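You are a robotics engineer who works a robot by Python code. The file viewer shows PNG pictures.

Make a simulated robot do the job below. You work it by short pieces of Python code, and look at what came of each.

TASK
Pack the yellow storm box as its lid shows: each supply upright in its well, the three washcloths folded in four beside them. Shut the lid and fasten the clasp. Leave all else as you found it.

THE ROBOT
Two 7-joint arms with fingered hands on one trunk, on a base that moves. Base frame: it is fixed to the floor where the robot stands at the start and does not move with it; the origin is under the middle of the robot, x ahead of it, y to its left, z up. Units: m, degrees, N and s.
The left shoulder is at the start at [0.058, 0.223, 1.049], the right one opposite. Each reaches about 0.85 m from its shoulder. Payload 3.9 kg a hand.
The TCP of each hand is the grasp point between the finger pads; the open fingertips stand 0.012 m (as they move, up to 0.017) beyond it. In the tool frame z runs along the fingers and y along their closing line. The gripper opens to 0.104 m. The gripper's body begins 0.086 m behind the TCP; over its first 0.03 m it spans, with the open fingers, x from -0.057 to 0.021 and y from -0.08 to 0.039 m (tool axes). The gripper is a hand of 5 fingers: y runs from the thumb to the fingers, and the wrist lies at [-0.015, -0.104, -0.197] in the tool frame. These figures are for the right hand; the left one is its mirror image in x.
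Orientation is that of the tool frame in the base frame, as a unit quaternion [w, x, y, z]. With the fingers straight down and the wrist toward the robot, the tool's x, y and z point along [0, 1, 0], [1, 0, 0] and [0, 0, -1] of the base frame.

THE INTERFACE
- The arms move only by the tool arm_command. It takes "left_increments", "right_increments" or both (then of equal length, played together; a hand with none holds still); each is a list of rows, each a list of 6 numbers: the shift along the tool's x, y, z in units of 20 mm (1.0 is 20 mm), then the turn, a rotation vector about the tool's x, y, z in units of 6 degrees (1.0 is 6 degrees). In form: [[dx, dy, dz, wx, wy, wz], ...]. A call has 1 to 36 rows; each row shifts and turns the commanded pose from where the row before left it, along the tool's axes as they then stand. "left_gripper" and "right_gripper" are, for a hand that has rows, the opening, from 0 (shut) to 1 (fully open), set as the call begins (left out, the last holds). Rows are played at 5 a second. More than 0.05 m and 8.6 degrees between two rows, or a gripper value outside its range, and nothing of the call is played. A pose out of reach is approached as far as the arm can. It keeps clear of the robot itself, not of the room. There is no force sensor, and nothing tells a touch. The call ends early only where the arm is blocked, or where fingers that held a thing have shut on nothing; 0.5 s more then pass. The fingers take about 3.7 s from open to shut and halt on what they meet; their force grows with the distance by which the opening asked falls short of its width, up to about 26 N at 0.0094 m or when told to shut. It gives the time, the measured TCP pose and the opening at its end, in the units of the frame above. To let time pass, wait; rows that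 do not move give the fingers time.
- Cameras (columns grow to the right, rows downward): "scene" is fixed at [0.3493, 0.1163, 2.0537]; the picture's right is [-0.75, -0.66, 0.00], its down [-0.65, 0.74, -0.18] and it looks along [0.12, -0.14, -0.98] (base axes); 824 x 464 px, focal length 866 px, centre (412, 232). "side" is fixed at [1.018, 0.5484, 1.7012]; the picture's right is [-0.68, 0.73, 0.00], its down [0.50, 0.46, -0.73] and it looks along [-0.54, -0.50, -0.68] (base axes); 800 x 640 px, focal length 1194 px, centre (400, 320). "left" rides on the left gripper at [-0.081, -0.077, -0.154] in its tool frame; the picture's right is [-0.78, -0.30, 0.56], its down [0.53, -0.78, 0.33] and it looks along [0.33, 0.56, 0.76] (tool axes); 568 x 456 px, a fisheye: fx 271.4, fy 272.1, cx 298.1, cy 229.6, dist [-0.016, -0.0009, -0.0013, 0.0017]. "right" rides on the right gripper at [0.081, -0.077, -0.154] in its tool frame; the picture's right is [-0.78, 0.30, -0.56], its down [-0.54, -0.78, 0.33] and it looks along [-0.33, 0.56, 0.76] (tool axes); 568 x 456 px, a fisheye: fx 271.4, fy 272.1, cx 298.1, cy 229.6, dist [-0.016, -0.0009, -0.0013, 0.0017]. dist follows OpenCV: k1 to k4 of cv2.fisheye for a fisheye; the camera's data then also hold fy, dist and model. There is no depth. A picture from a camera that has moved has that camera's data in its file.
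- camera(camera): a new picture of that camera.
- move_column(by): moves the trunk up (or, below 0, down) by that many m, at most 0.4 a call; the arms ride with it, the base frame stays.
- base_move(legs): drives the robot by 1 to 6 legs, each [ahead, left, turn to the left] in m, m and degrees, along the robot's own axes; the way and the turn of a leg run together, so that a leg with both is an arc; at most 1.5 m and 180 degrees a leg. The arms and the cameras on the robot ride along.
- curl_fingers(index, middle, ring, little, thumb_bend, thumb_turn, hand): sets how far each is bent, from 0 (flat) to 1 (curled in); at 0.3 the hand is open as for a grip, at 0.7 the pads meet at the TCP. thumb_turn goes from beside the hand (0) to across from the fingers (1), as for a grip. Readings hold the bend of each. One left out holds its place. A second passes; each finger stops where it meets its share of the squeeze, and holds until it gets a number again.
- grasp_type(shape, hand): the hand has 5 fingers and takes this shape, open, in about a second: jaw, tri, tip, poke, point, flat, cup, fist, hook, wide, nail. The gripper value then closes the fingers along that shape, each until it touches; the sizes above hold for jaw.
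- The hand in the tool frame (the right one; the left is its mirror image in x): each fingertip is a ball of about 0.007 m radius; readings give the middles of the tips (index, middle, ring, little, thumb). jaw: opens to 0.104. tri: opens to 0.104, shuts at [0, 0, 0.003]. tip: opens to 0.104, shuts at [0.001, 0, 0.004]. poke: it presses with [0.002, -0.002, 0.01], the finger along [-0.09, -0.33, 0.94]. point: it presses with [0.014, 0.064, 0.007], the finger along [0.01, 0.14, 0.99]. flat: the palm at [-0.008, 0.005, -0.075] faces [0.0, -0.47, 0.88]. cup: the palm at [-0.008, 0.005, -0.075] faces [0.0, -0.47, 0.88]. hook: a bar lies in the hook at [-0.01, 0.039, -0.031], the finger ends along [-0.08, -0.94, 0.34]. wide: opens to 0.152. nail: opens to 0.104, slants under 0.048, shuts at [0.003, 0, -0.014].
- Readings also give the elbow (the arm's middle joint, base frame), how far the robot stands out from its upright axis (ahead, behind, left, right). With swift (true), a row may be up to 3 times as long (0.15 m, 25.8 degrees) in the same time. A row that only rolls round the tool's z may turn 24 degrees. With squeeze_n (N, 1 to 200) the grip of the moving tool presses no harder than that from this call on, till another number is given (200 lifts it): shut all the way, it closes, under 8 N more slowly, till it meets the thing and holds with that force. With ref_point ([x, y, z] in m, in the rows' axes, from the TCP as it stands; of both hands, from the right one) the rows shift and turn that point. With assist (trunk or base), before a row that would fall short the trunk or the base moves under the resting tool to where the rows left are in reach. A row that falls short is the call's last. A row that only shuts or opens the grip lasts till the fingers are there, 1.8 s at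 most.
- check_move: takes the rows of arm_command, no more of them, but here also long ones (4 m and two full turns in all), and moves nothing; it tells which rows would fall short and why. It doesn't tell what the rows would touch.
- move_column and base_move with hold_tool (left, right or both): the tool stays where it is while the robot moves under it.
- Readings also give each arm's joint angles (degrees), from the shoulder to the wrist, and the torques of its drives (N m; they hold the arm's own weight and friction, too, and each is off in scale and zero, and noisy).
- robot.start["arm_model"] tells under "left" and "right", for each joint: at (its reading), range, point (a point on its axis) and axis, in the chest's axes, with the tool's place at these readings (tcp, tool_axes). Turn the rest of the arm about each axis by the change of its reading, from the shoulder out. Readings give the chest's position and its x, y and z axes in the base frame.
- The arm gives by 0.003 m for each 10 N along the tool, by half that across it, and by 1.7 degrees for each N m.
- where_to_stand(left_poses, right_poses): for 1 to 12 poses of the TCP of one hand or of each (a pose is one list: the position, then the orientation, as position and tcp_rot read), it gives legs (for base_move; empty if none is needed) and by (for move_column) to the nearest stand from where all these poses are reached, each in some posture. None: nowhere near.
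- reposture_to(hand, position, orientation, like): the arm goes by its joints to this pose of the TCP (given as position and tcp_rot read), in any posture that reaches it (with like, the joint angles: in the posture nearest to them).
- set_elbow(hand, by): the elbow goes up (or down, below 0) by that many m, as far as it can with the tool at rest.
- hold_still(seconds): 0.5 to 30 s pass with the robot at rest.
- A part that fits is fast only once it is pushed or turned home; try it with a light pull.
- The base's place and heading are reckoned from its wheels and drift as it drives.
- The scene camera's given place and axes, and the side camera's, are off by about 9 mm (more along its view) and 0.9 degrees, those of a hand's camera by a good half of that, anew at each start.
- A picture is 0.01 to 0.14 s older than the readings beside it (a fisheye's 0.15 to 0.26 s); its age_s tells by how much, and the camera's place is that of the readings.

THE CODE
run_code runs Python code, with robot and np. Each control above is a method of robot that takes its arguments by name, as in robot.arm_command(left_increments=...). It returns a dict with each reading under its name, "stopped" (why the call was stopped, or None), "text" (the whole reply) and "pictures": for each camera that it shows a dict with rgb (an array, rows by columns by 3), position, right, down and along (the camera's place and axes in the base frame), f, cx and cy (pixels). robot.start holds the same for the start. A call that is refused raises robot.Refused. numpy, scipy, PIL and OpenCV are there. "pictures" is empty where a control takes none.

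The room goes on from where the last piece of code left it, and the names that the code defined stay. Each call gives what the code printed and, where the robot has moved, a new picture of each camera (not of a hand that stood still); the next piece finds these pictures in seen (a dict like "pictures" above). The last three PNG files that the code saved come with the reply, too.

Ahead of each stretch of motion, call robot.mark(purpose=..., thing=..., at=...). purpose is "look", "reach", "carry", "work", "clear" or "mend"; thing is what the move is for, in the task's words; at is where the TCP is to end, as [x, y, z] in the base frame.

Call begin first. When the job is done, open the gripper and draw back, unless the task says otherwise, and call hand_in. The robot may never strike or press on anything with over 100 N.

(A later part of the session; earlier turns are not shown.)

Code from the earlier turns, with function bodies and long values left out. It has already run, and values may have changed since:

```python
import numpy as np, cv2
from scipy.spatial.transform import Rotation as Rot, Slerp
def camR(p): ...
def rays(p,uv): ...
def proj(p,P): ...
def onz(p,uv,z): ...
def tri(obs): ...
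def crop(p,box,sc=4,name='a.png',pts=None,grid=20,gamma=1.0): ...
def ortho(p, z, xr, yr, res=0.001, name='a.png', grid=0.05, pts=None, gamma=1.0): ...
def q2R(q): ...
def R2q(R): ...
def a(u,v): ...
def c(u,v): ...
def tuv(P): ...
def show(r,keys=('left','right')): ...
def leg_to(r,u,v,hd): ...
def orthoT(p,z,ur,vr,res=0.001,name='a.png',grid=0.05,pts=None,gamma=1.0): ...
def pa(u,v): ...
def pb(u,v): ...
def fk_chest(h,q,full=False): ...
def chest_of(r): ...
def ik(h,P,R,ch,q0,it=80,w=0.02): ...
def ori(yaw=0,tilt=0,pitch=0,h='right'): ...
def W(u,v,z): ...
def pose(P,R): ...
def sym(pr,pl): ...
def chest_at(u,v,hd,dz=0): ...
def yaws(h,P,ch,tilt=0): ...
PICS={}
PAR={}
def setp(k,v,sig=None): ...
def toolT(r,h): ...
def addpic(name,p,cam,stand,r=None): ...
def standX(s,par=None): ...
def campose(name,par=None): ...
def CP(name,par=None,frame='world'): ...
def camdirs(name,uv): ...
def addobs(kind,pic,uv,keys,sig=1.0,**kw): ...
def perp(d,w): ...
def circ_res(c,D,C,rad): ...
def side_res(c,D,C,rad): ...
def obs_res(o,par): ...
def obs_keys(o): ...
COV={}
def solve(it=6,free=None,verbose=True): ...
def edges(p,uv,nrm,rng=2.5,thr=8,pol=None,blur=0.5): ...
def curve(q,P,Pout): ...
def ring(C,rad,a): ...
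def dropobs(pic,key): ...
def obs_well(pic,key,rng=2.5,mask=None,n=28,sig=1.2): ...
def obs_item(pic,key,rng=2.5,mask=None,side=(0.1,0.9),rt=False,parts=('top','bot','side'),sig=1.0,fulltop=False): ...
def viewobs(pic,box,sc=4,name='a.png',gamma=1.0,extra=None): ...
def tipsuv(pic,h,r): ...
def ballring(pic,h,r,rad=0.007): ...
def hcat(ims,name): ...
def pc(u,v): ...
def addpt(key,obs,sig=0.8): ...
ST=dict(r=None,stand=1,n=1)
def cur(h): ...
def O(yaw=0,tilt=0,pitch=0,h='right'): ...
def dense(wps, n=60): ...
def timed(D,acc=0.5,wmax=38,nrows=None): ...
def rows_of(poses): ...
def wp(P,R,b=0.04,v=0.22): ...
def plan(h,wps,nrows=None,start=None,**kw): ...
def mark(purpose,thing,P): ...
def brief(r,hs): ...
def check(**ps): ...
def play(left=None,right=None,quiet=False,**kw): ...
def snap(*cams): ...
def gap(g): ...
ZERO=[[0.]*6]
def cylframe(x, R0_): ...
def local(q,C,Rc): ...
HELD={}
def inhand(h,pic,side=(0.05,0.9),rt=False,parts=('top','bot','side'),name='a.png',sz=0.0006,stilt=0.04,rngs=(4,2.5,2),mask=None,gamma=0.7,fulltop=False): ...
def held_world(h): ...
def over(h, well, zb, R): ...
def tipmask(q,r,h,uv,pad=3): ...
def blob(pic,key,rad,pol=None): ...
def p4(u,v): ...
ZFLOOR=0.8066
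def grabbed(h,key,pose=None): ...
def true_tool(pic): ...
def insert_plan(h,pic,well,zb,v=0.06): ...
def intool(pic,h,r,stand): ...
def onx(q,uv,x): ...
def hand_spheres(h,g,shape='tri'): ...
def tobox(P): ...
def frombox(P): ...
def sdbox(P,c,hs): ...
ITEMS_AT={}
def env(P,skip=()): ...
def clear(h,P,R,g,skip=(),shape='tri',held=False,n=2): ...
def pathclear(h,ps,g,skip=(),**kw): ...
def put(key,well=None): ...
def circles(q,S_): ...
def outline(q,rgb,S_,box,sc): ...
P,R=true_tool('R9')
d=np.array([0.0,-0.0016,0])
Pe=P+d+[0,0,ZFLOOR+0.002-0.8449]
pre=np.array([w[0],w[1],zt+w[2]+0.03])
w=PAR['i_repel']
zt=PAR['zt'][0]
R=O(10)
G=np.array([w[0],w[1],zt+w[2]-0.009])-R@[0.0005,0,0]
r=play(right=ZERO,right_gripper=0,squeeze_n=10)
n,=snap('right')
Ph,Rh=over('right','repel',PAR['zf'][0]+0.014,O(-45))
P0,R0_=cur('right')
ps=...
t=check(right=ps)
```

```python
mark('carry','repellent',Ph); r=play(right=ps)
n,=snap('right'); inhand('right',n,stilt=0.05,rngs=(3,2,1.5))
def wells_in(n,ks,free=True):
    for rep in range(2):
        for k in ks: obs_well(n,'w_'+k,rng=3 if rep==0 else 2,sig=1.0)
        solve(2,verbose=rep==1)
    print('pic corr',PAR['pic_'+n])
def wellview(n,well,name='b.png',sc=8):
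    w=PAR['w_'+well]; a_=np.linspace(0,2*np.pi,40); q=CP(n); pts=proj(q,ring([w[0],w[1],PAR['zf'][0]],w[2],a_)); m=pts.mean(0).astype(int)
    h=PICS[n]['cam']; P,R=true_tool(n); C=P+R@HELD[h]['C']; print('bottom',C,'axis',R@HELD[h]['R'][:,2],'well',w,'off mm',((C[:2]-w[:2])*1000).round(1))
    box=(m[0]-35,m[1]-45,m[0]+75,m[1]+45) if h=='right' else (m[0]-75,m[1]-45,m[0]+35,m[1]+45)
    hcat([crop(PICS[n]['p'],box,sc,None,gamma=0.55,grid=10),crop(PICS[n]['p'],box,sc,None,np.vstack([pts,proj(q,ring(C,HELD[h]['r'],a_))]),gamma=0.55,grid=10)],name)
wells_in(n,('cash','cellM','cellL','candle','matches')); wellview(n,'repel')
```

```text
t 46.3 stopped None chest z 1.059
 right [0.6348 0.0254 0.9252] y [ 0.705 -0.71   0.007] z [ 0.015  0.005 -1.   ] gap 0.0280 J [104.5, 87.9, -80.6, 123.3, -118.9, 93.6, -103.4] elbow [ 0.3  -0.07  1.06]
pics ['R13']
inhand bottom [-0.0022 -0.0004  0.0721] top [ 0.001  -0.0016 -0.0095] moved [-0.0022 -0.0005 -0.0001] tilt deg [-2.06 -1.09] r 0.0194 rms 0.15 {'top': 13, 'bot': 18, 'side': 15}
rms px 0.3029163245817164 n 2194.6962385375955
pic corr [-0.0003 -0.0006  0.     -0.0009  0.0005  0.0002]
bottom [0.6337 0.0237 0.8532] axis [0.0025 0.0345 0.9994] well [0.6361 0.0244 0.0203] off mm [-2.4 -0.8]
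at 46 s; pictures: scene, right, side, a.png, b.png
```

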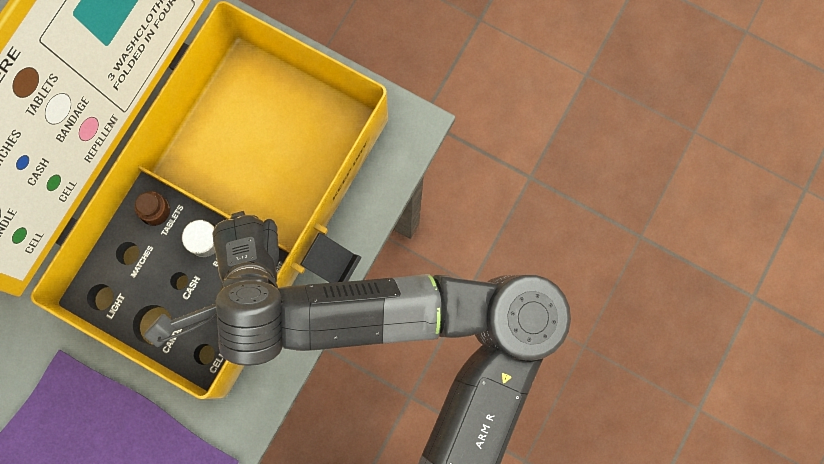

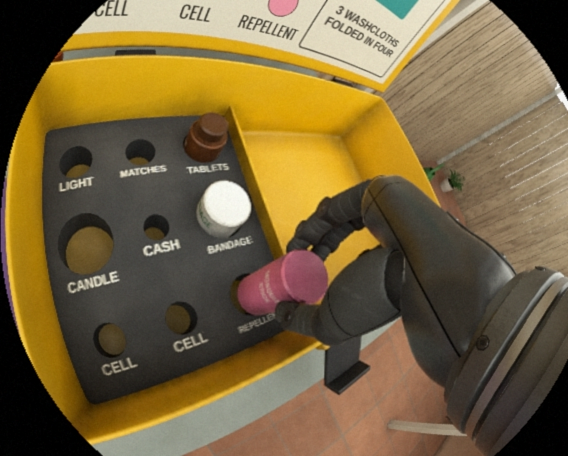

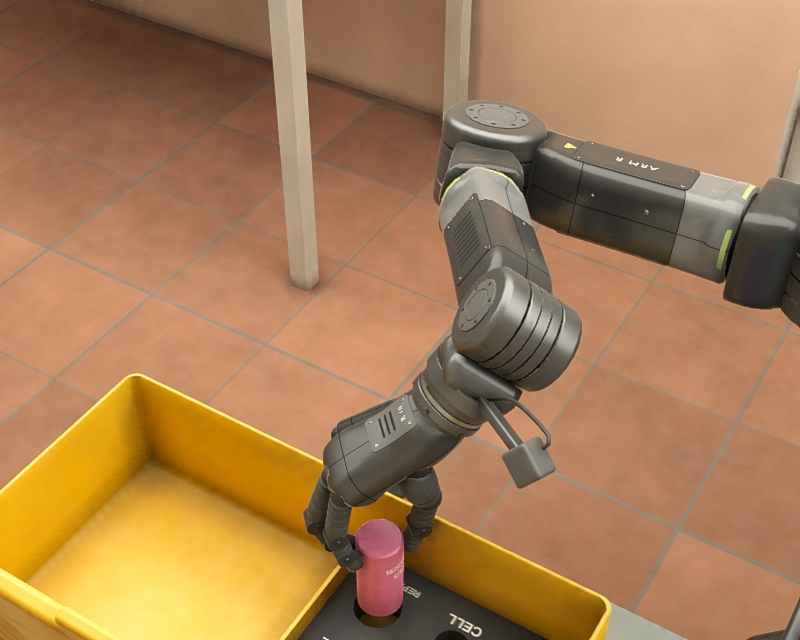

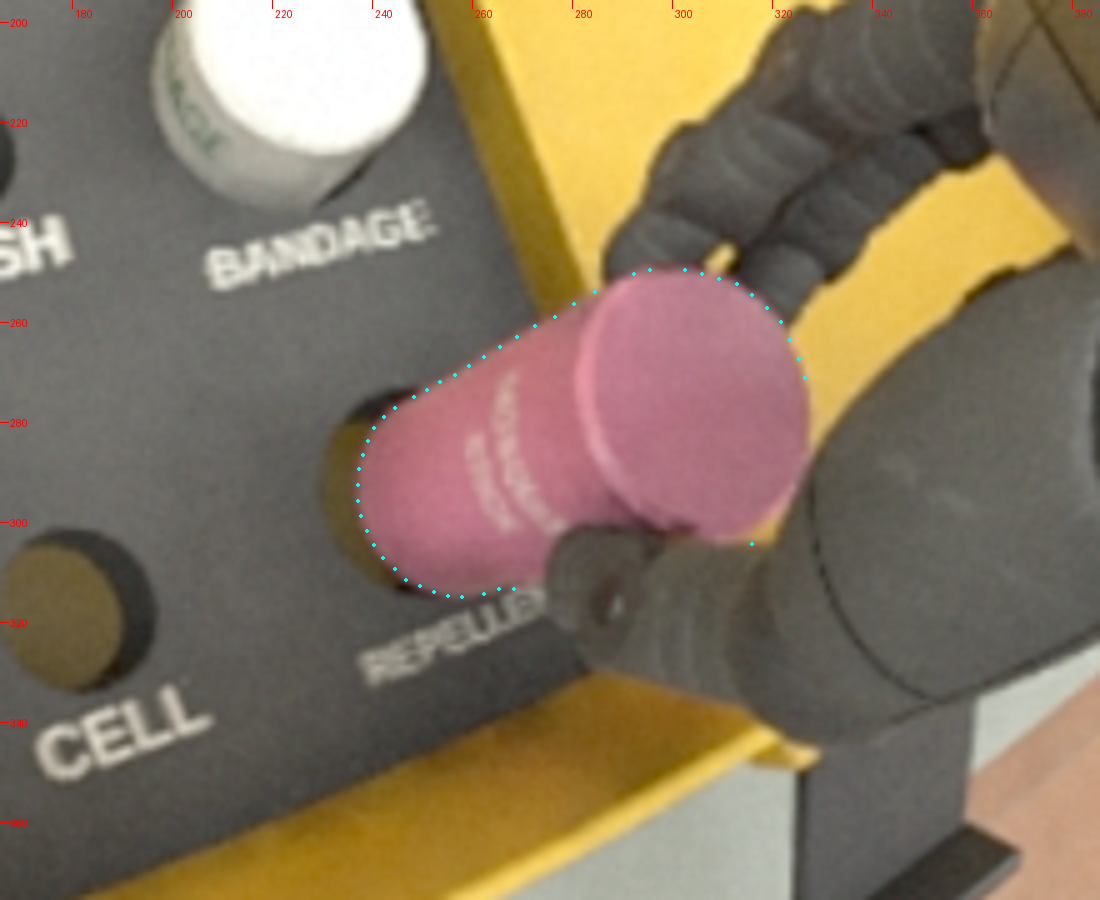

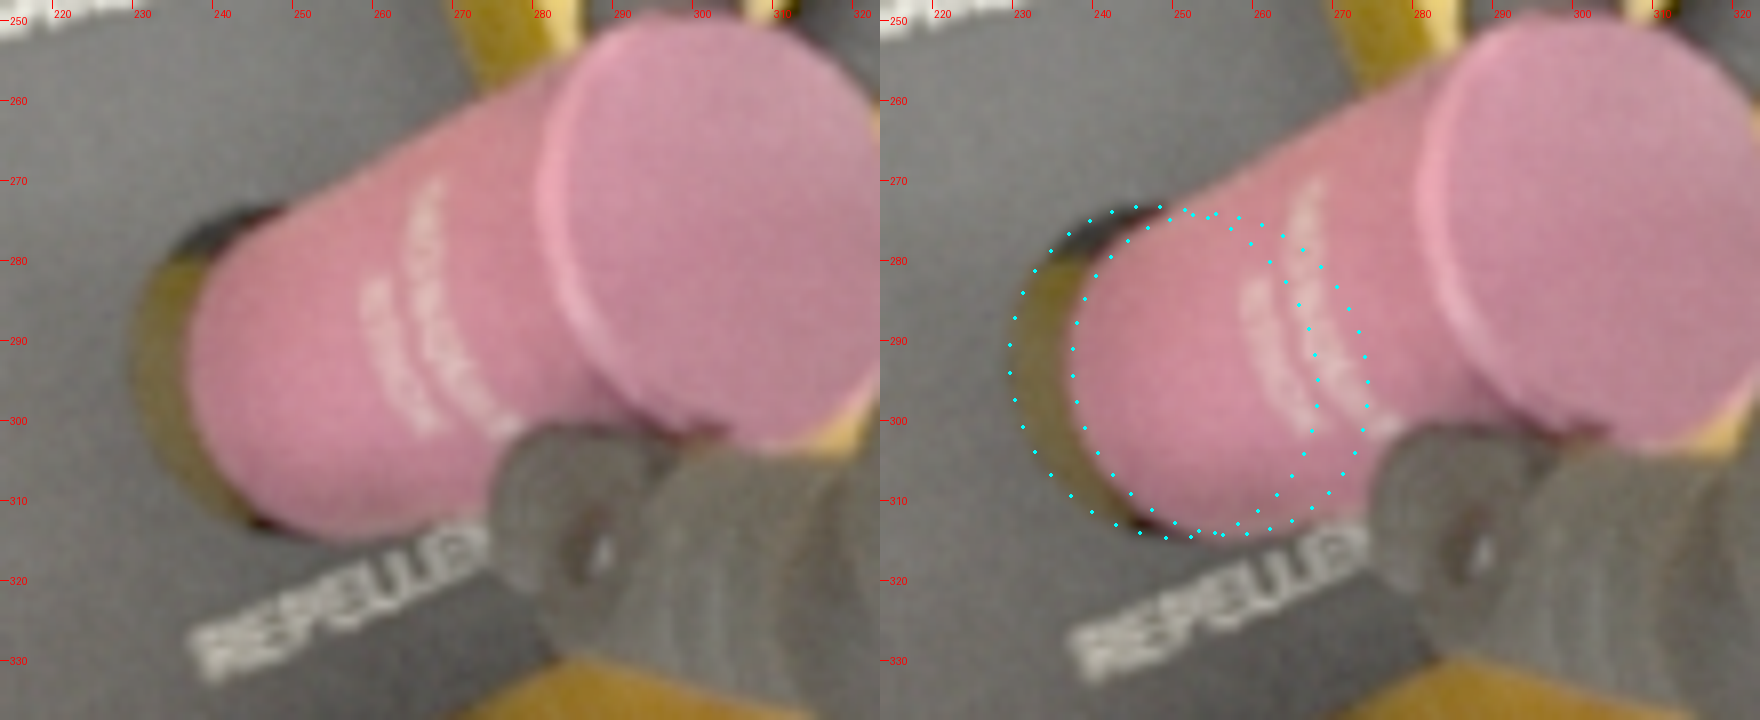

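```python
def soften(h,f):
    H_=HELD[h]; H_['R']=H_['R0']@Rot.from_rotvec(Rot.from_matrix(H_['R0'].T@H_['R']).as_rotvec()*f).as_matrix()
soften('right',0.6)
ps,Pe=insert_plan('right','R13','repel',ZFLOOR+0.002)
pathclear('right',ps,0.046)
mark('carry','repellent',Pe); r=play(right=ps)
n,=snap('right'); inhand('right',n,side=(0.5,0.95),stilt=0.02,rngs=(2.5,1.5),parts=('top','side'),sz=0.004,name=None)
```

```text
bottom now [0.6337 0.0237 0.8532] well [0.6361 0.0244 0.0203] turn deg 1.19 TCP end [0.6372 0.024  0.8807]
clear mm (row): [(8.6, 'front', 5), (14.4, 'div', 5), (29.2, 'foam', 5), (29.9, 'bandage', 5), (53.7, 'clasp', 3)]
t 47.7 stopped None chest z 1.059
 right [0.6375 0.0245 0.8805] y [ 0.705 -0.71  -0.01 ] z [ 0.009  0.024 -1.   ] gap 0.0280 J [99.0, 89.0, -83.9, 123.4, -122.6, 86.5, -100.1] elbow [ 0.29 -0.07  1.05]
pics ['R14']
inhand bottom [-0.0005 -0.0007  0.0717] top [ 0.0008 -0.0009 -0.01  ] moved [-0.0005 -0.0009 -0.0005] tilt deg [-0.84 -0.12] r 0.0189 rms 0.32 {'top': 14, 'side': 12}
at 48 s; pictures: scene, right, side
```

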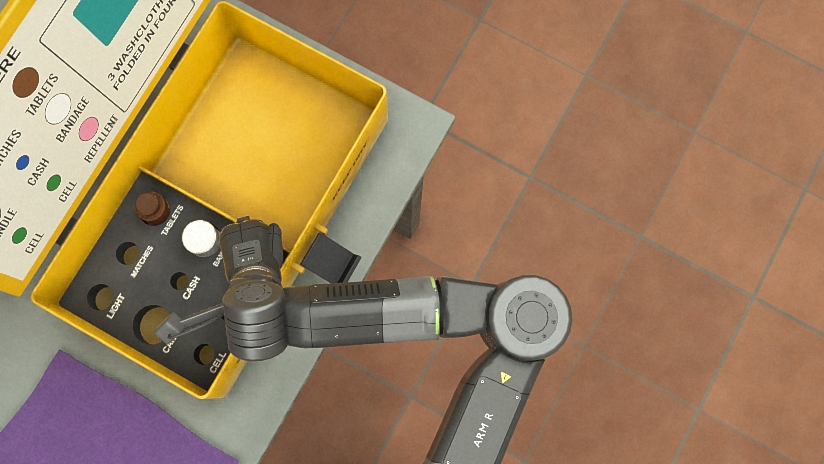

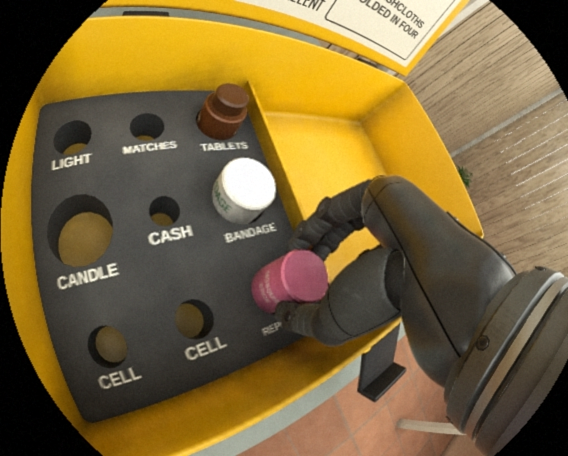

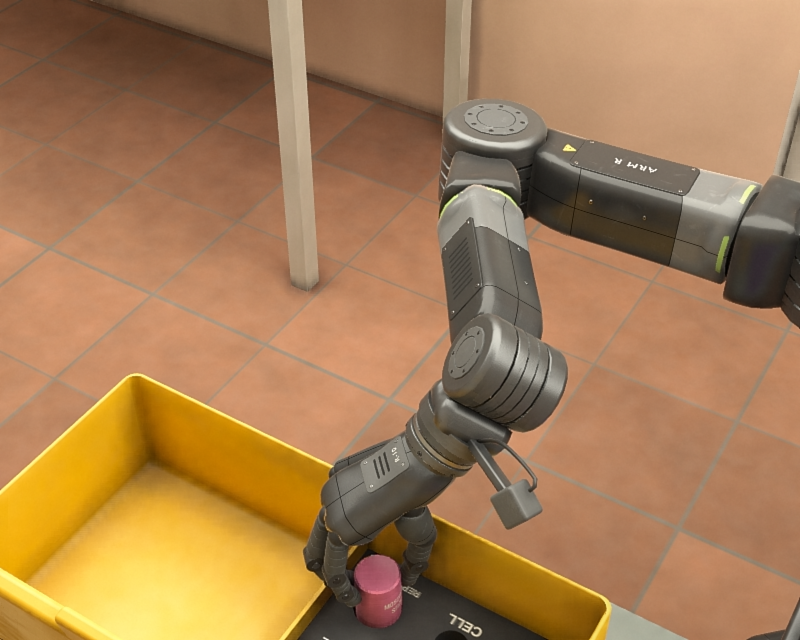

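```python
put('repel','repel')
P0,R0_=cur('right'); Pe=P0+[0.0,0,0.15]; mark('clear','repellent',Pe)
r=play(right=ZERO,right_gripper=gap(0.046),quiet=True)
ps=plan('right',[wp(Pe,R0_,0,0.2)]); pathclear('right',ps,0.046)
r=play(right=ps)
def drive(u,v,hd,**kw):
    Rz,t=standX(ST['stand']); d=PAR['stand_%d'%ST['stand']].copy()
    Pn=Rz.T@(np.array([u,v,0])-t); lg=leg_to(ST['r'],Pn[0],Pn[1],11+hd-np.degrees(d[2])); print('leg',np.round(lg,3))
    r=robot.base_move(legs=[lg],**kw); ST['r']=r; ST['stand']+=1; setp('stand_%d'%ST['stand'],d,[.008,.008,.012])
    x,y,h=r['robot x, y, heading']; print('base uv',tuv([x,y,0])[:2],'hd',h-11); brief(r,['left','right']); return r
mark('reach','candle',[0.92,0.495,1.047])
r=drive(0.35,0.45,-25)
names=snap('left','right','scene','side')
```

```text
clear mm (row): [(4.9, 'repel', 1), (9.2, 'front', 1), (17.8, 'div', 1), (30.8, 'bandage', 1), (84.9, 'clasp', 3)]
t 51.1 stopped None chest z 1.057
 right [0.6369 0.0248 1.0302] y [ 0.705 -0.709 -0.013] z [ 0.01   0.028 -1.   ] gap 0.0468 J [119.9, 80.9, -76.8, 114.0, -110.0, 107.7, -111.6] elbow [ 0.33 -0.06  1.08]
leg [  0.148   0.006 -25.1  ]
base uv [0.3561 0.4535] hd -25.4
t 52.9 stopped None chest z 1.058
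 left [0.9206 0.4912 1.0478] y [ 0.902 -0.431  0.   ] z [ 0.  0. -1.] gap 0.1036 J [107.5, 60.5, -61.5, 111.0, 77.8, -97.2, 46.2] elbow [0.78 0.8  1.08]
 right [ 0.543  -0.1443  1.0311] y [ 0.328 -0.945 -0.011] z [ 0.023  0.02  -1.   ] gap 0.0468 J [119.9, 81.0, -76.7, 114.1, -110.0, 107.7, -111.6] elbow [ 0.23 -0.09  1.08]
pics ['L15', 'R15', 'sc15', 'sd15']
at 53 s; pictures: scene, right, left, side
```

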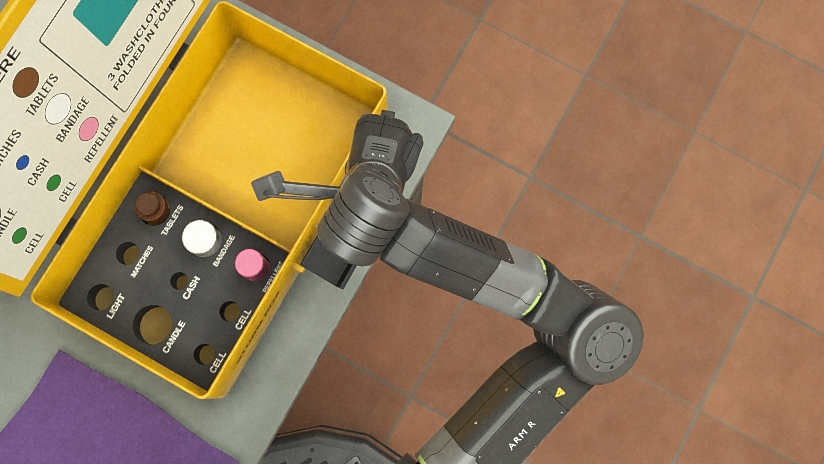

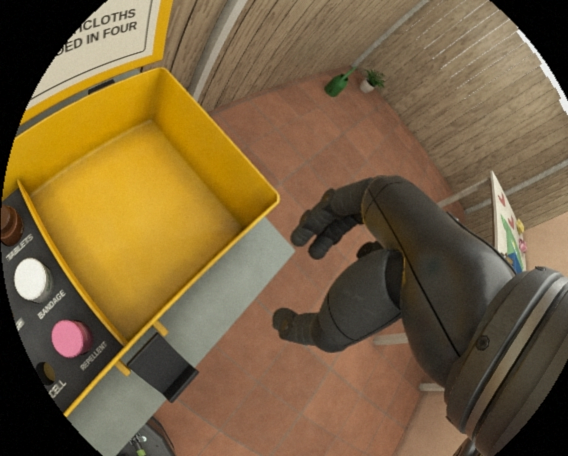

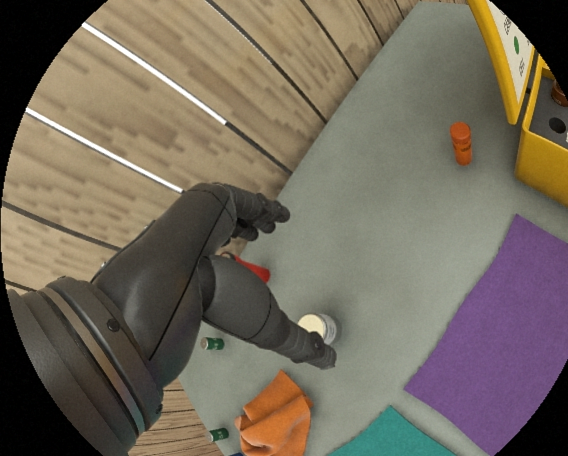

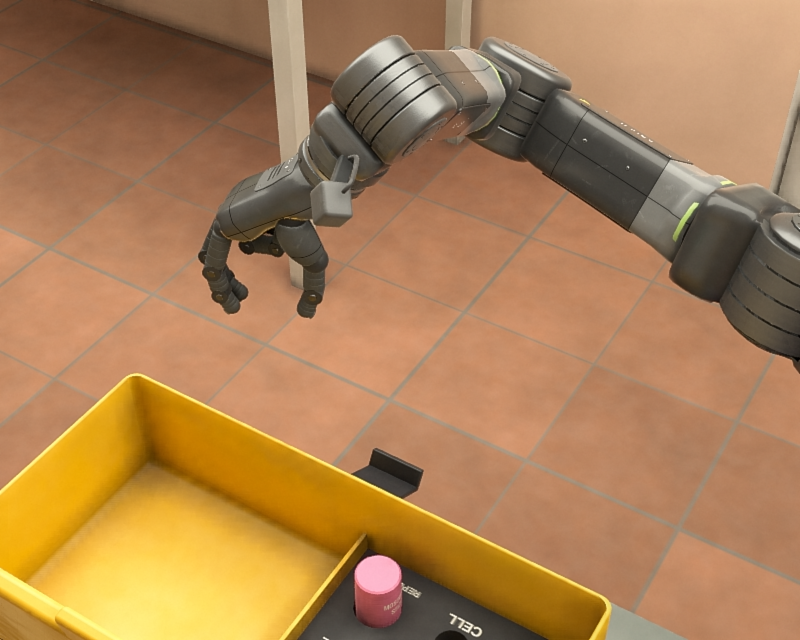

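```python
def corner(pic,uv,win=5):
    g=cv2.cvtColor(PICS[pic]['p']['rgb'],cv2.COLOR_RGB2GRAY); return uv
for pic,k,uv in (('L15','purFR',(517,213)),('L15','purFL',(404.5,388)),('L15','tealFR',(391,405.5)),('R15','tabFR',(295,251.5)),('R15','rimFR',(280,199)),('R15','rimBR',(164,68))):
    print(pic,k,proj(CP(pic),PAR[k])[0],uv); addobs('pt',pic,uv,[k],1.0 if k[:3]!='rim' else 2.5)
solve(3)
for rep in range(3):
    obs_item('L15','i_matches',rng=3 if rep==0 else 2,side=(0.1,0.6),rt=True)
    obs_item('L15','i_cell',rng=3 if rep==0 else 2)
    obs_item('L15','i_cell2',rng=3 if rep==0 else 2,parts=('bot','side'),side=(0.1,0.6))
    obs_item('L15','i_light',rng=3 if rep==0 else 2,parts=('bot','side'),side=(0.05,0.2))
    obs_well('L15','w_matches',rng=2); obs_well('R15','w_cellM',rng=2)
    solve(2)
for k in ('stand_2','cam_left','i_matches','i_cell','i_cell2','i_candle','i_light','zt','pic_L15'): print(k,PAR[k],COV[k])
viewobs('L15',(180,80,568,456),3.5,'a.png')
```

```text
L15 purFR [518.837 212.153] (517, 213)
L15 purFL [405.5976 386.5364] (404.5, 388)
L15 tealFR [392.2601 402.2724] (391, 405.5)
R15 tabFR [293.9308 250.7073] (295, 251.5)
R15 rimFR [281.239  198.8496] (280, 199)
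R15 rimBR [164.9983  68.5705] (164, 68)
rms px 0.3037926586569821 n 2206.1342246306726
rms px 0.3110516157884549 n 2346.785387203639
rms px 0.30385177492194104 n 2363.164711988532
rms px 0.30380030819445947 n 2364.1975320687297
stand_2 [-0.0008 -0.004  -0.0064] [0.0008 0.0008 0.0017]
cam_left [ 0.0009 -0.0009 -0.0053 -0.0088  0.0054  0.006 ] [0.0007 0.0007 0.0009 0.002  0.0018 0.0015]
i_matches [0.9424 0.2157 0.0761 0.0146 0.0153] [0.0008 0.0009 0.0009 0.0002 0.0006]
i_cell [1.15   0.7825 0.0471 0.0128 0.013 ] [0.0015 0.001  0.0008 0.0003 0.003 ]
i_cell2 [0.997  0.9288 0.0474 0.0128 0.0127] [0.0013 0.0016 0.0007 0.0002 0.003 ]
i_candle [0.9755 0.5777 0.0573 0.0247 0.025 ] [0.0009 0.0006 0.0006 0.0002 0.003 ]
i_light [1.1554 0.5928 0.1085 0.016  0.022 ] [0.0013 0.0007 0.0008 0.0003 0.0008]
zt [0.8004] [0.0012]
pic_L15 [-0.0004 -0.     -0.0004  0.0002  0.0014 -0.0013] [0.0005 0.0005 0.0004 0.0011 0.0011 0.0011]
at 53 s; pictures: a.png
```

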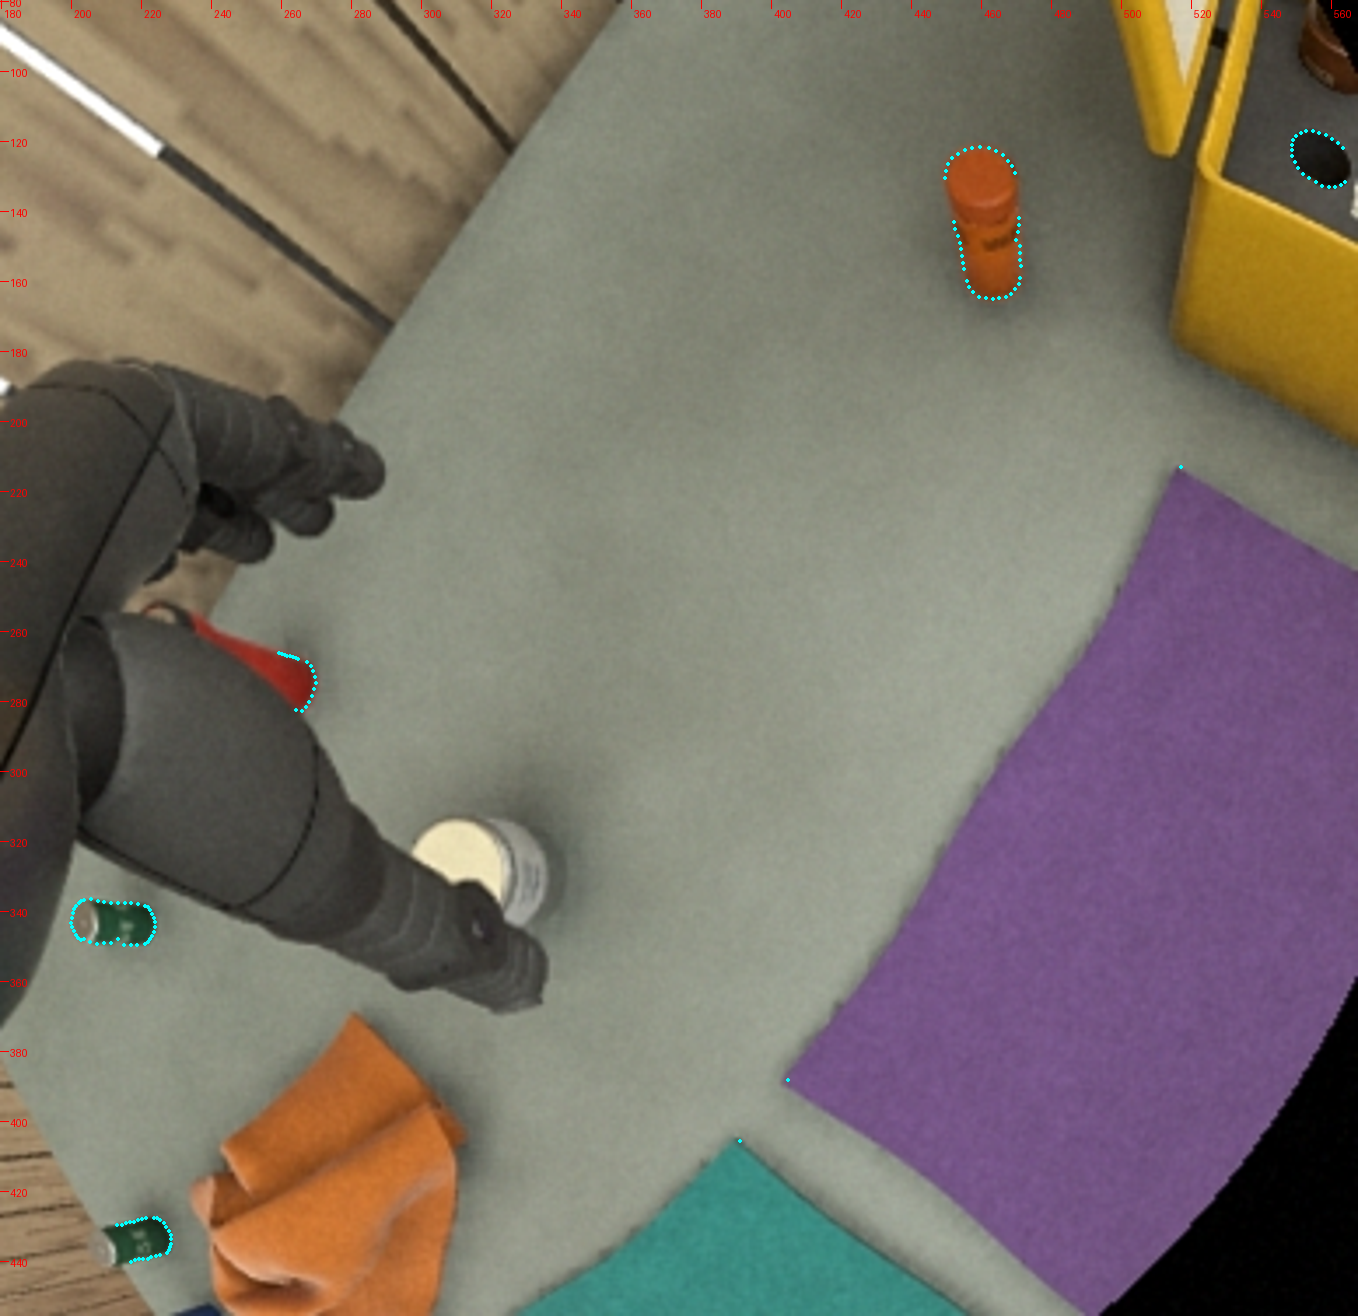

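```python
def reach(h,poses,label=''):
    ps=[cur(h)]+[(np.array(P,float),R) for P,R in poses]
    try: t=robot.check_move(**{h+'_increments':rows_of(ps)})['text']
    except robot.Refused as e: t='REFUSED '+str(e)
    print(label,'->',t.split(h+' fingertips')[0].strip()[:600]); return t
def OL(y,t=0,p=0): return O(y,t,p,'left')
for k in ('candle','light','cell','cell2','cash','matches'): put(k)
opts={'candle':('candle',-20,-30,-17,0),'cell':('cellL',15,-135,20,0),'cell2':('cellM',10,-50,10,0),'cash':('cash',0,-30,0,0),'matches':('matches',-100,-50,-12,5),'light':('light',-10,-45,-5,0)}
for k,(wl,y0,y1,tl,pt) in opts.items():
    it=ITEMS_AT[k]; w=PAR['w_'+wl]; hgt=it[3]-it[2]; G=np.array([it[0],it[1],it[3]-0.007]); Q=np.array([w[0],w[1],ZFLOOR+hgt-0.005])
    R0_,R1_=OL(y0,tl,pt),OL(y1,tl,pt); Rm=OL((y0+y1)/2,tl,pt); M=(G+Q)/2; M[2]=0.95+hgt
    if k=='matches': M=np.array([0.83,0.33,1.03])
    reach('left',[(G+[0,0,0.1],R0_),(G,R0_),(G+[0,0,0.1],R0_),(M,Rm),([Q[0],Q[1],0.95+hgt],R1_),(Q,R1_)],k)
    print('   pick clearance',clear('left',G,R0_,2*it[4]+0.018,skip=(k,),n=3))
```

```text
candle -> every row is in reach
   pick clearance [(36.3, 'table'), (102.8, 'light'), (223.2, 'cell')]
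cell -> every row is in reach
   pick clearance [(25.9, 'table'), (78.4, 'wall'), (124.5, 'cell2')]
cell2 -> every row is in reach
   pick clearance [(5.5, 'cash'), (27.4, 'table'), (165.5, 'cell')]
cash -> every row is in reach
   pick clearance [(27.8, 'cell2'), (61.4, 'table'), (213.3, 'cell')]
matches -> every row is in reach
   pick clearance [(21.5, 'lid'), (51.7, 'back'), (53.2, 'leftw')]
light -> every row is in reach
   pick clearance [(62.1, 'wall'), (89.2, 'table'), (117.1, 'candle')]
at 53 s; pictures: scene, side
```

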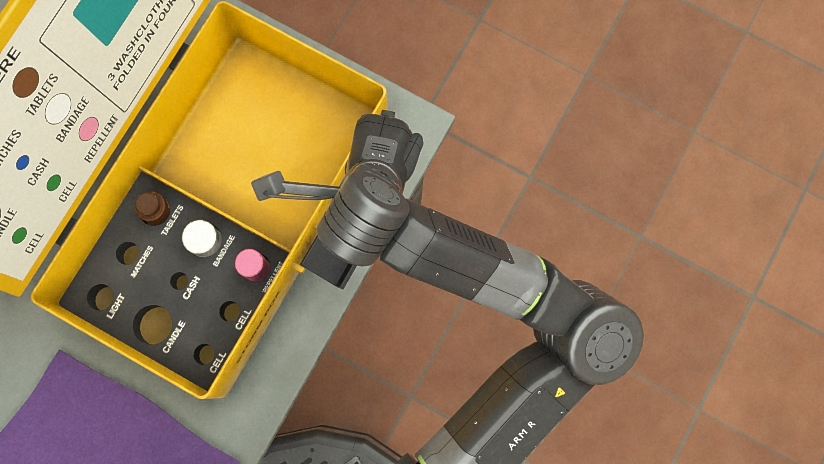

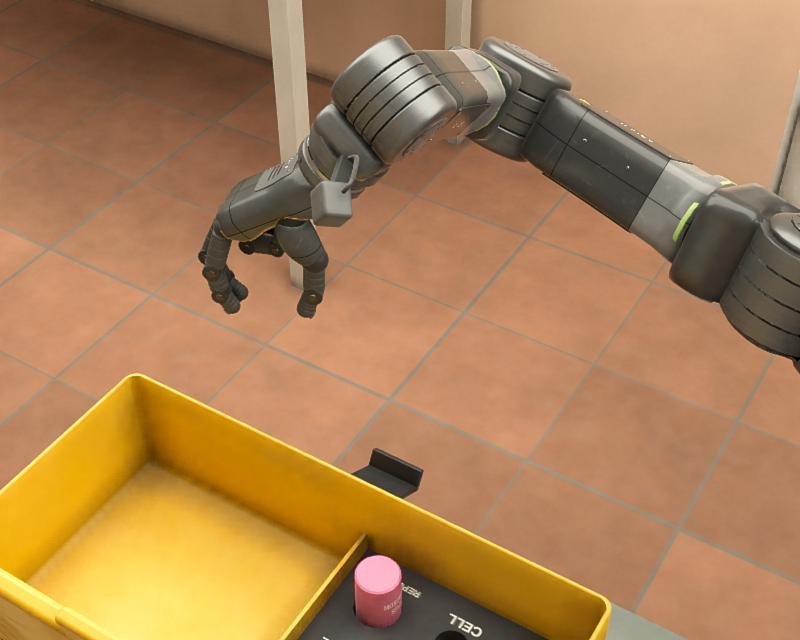

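```python
def grasp_pt(key,R,depth):
    w=PAR['i_'+key]; return np.array([w[0],w[1],PAR['zt'][0]+w[2]-depth])-R@[0,0,0.0035]
Rg=OL(-25,-17,0); G=grasp_pt('candle',Rg,0.012); pre=G+[0,0,0.045]
mark('reach','candle',pre)
r=robot.grasp_type(shape='tri',hand='left'); ST['r']=r
ps=plan('left',[wp(pre+[-0.005,-0.005,0.06],Rg,0.06),wp(pre,Rg,0,0.15)])
pathclear('left',ps,0.1)
r=play(left=ps,left_gripper=gap(0.068)); print(r['left_fingertips'])
n,=snap('left')
for rep in range(2):
    obs_item(n,'i_candle',rng=3 if rep==0 else 2); solve(2)
for k in ('i_candle','zt','cam_left','stand_2','pic_'+n): print(k,PAR[k],COV[k])
viewobs(n,(150,130,450,400),4,'a.png',extra=proj(CP(n,frame='tool'),np.array(r['left_fingertips'])[[0,1,4]]))
```

```text
clear mm (row): [(37.5, 'candle', 7), (79.6, 'table', 7), (96.3, 'light', 7), (230.6, 'lid', 1), (235.9, 'cell', 7), (237.9, 'wall', 7)]
t 56.4 stopped None chest z 1.057
 left [0.975  0.5786 0.8937] y [ 0.907 -0.421  0.001] z [ 0.123  0.262 -0.957] gap 0.0678 J [89.2, 74.2, -70.8, 117.8, 55.3, -81.7, 38.3] elbow [0.73 0.86 1.03]
[[-0.0085, 0.0416, 0.0047], [0.0089, 0.0406, 0.0044], [0.0249, -0.0066, -0.0556], [0.0354, -0.008, -0.0623], [-0.0002, -0.0427, 0.0024]]
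pics ['L16']
rms px 0.31503348729938563 n 2376.565430356882
rms px 0.31021736024935326 n 2383.073741223855
i_candle [0.9754 0.5775 0.0577 0.0246 0.025 ] [0.0008 0.0006 0.0006 0.0002 0.003 ]
zt [0.8006] [0.0011]
cam_left [ 0.001  -0.0005 -0.0051 -0.0072  0.0052  0.0061] [0.0007 0.0007 0.0008 0.0017 0.0017 0.0015]
stand_2 [-0.0014 -0.0036 -0.0052] [0.0007 0.0007 0.0016]
pic_L16 [-0.0003  0.0002 -0.0001  0.0002  0.0004  0.0003] [0.0005 0.0004 0.0005 0.0012 0.0012 0.0012]
at 56 s; pictures: scene, left, side, a.png
```

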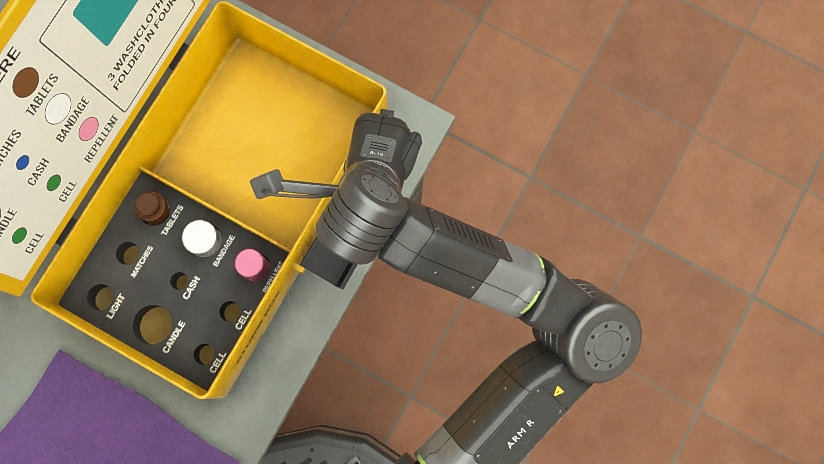

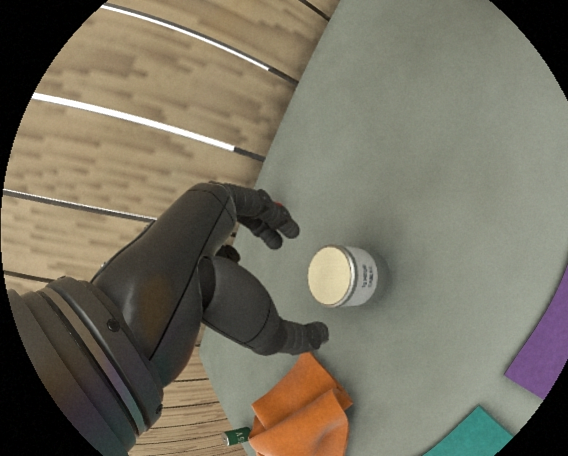

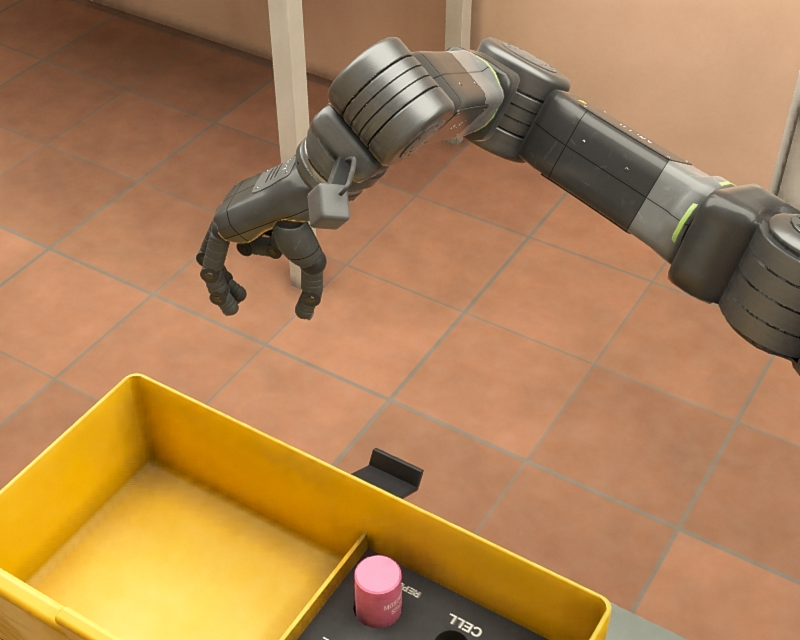

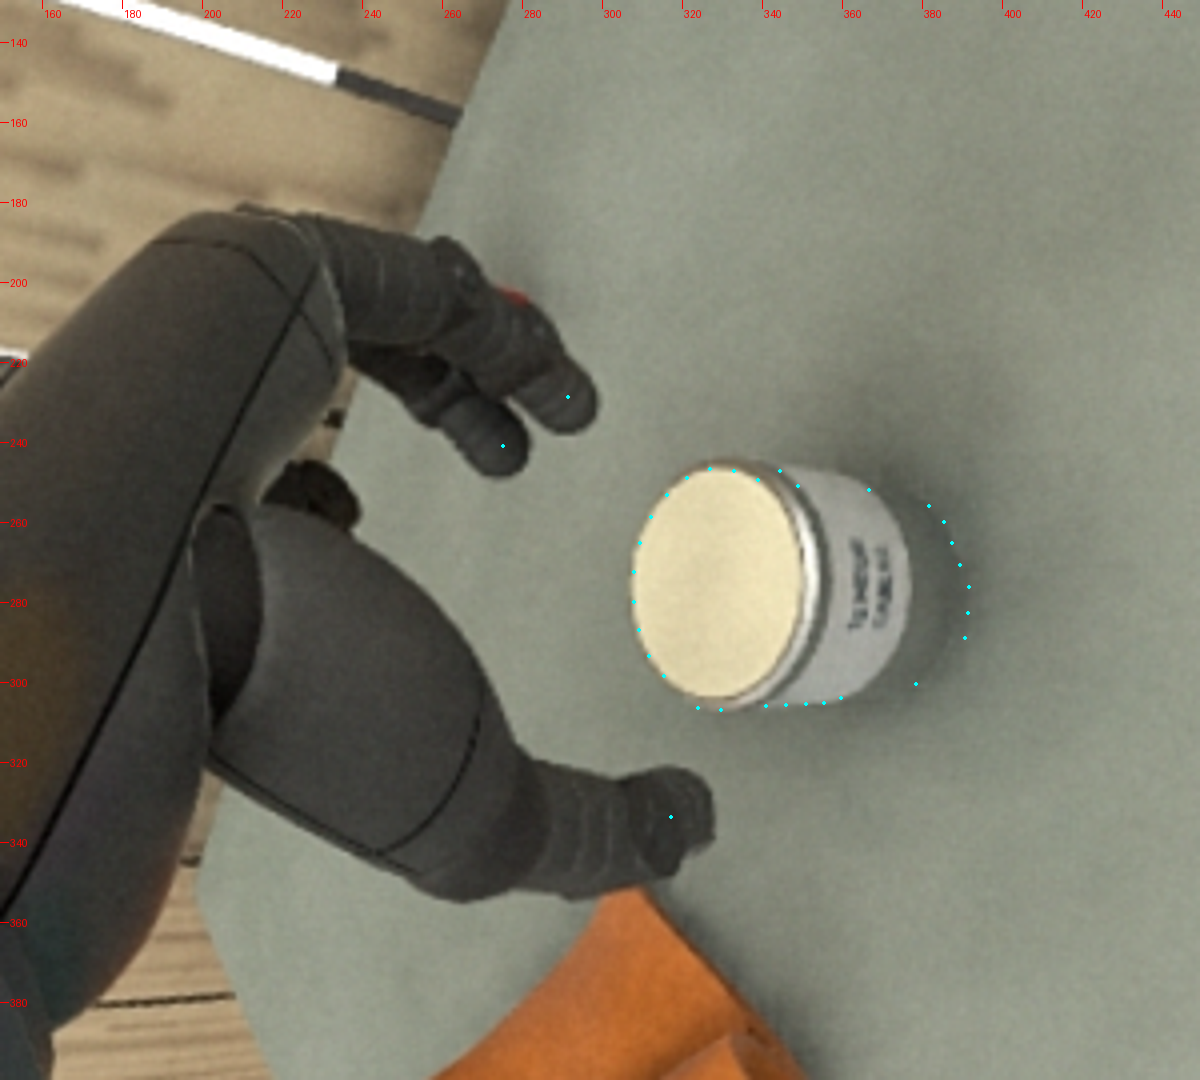

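```python
setp('i_candle',(0.9754,0.5775,0.0577,0.0255,0.0232),[.03,.03,.015,.002,.002])
for rep in range(2):
    for pic in ('L1','R1','R2','R11','L16'): obs_item(pic,'i_candle',rng=1.5,rt=True,fulltop=True,side=(0.5,0.8))
    dropobs('R6','i_candle')
    solve(2)
for k in ('i_candle','zt','cam_left','stand_2','pic_L16'): print(k,PAR[k],COV[k])
viewobs('L16',(290,230,410,330),8,'b.png')
G=grasp_pt('candle',Rg,0.012)
mark('reach','candle',G)
r=play(left=plan('left',[wp(G,Rg,0,0.09)],start=true_tool('L16')))
r=play(left=ZERO,left_gripper=0,squeeze_n=12)
print(G,r['left_fingertips'])
grabbed('left','candle')
n,=snap('left'); inhand('left',n,rt=True,fulltop=True,side=(0.45,0.8),rngs=(2,1.5,1.5))
```

```text
rms px 0.2929404698466154 n 2385.6331823926885
rms px 0.28996276631559675 n 2398.723623288391
i_candle [0.9766 0.5778 0.0575 0.0259 0.0235] [0.0008 0.0006 0.0005 0.0002 0.0002]
zt [0.8008] [0.0011]
cam_left [ 0.0009 -0.0004 -0.0051 -0.0069  0.0055  0.0062] [0.0007 0.0007 0.0008 0.0017 0.0017 0.0015]
stand_2 [-0.0015 -0.0036 -0.0049] [0.0007 0.0007 0.0016]
pic_L16 [-0.0004  0.0003 -0.0001  0.0002  0.0005  0.0004] [0.0005 0.0004 0.0005 0.0012 0.0012 0.0012]
t 57.6 stopped None chest z 1.057
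 left [0.9767 0.5766 0.8502] y [ 0.907 -0.42   0.004] z [ 0.128  0.267 -0.955] gap 0.0678 J [86.6, 74.0, -76.2, 117.7, 49.9, -76.5, 42.1] elbow [0.73 0.86 1.03]
t 59.3 stopped None chest z 1.057
 left [0.9765 0.5765 0.8504] y [ 0.907 -0.422  0.004] z [ 0.128  0.267 -0.955] gap 0.0445 J [86.6, 74.0, -76.2, 117.7, 49.9, -76.5, 42.1] elbow [0.73 0.86 1.03]
[0.9762 0.5769 0.8496] [[-0.0085, 0.0295, 0.0043], [0.009, 0.0285, 0.0045], [0.0248, -0.0077, -0.0604], [0.0359, -0.0071, -0.0652], [-0.0007, -0.0312, 0.0027]]
pics ['L17']
inhand bottom [-0.0134  0.0006  0.048 ] top [ 0.003   0.0004 -0.0071] moved [0.0001 0.0012 0.0003] tilt deg [ 0.39 -0.68] r 0.0259 rms 0.30 {'top': 23, 'bot': 5, 'side': 8}
at 59 s; pictures: scene, left, side, b.png, a.png
```

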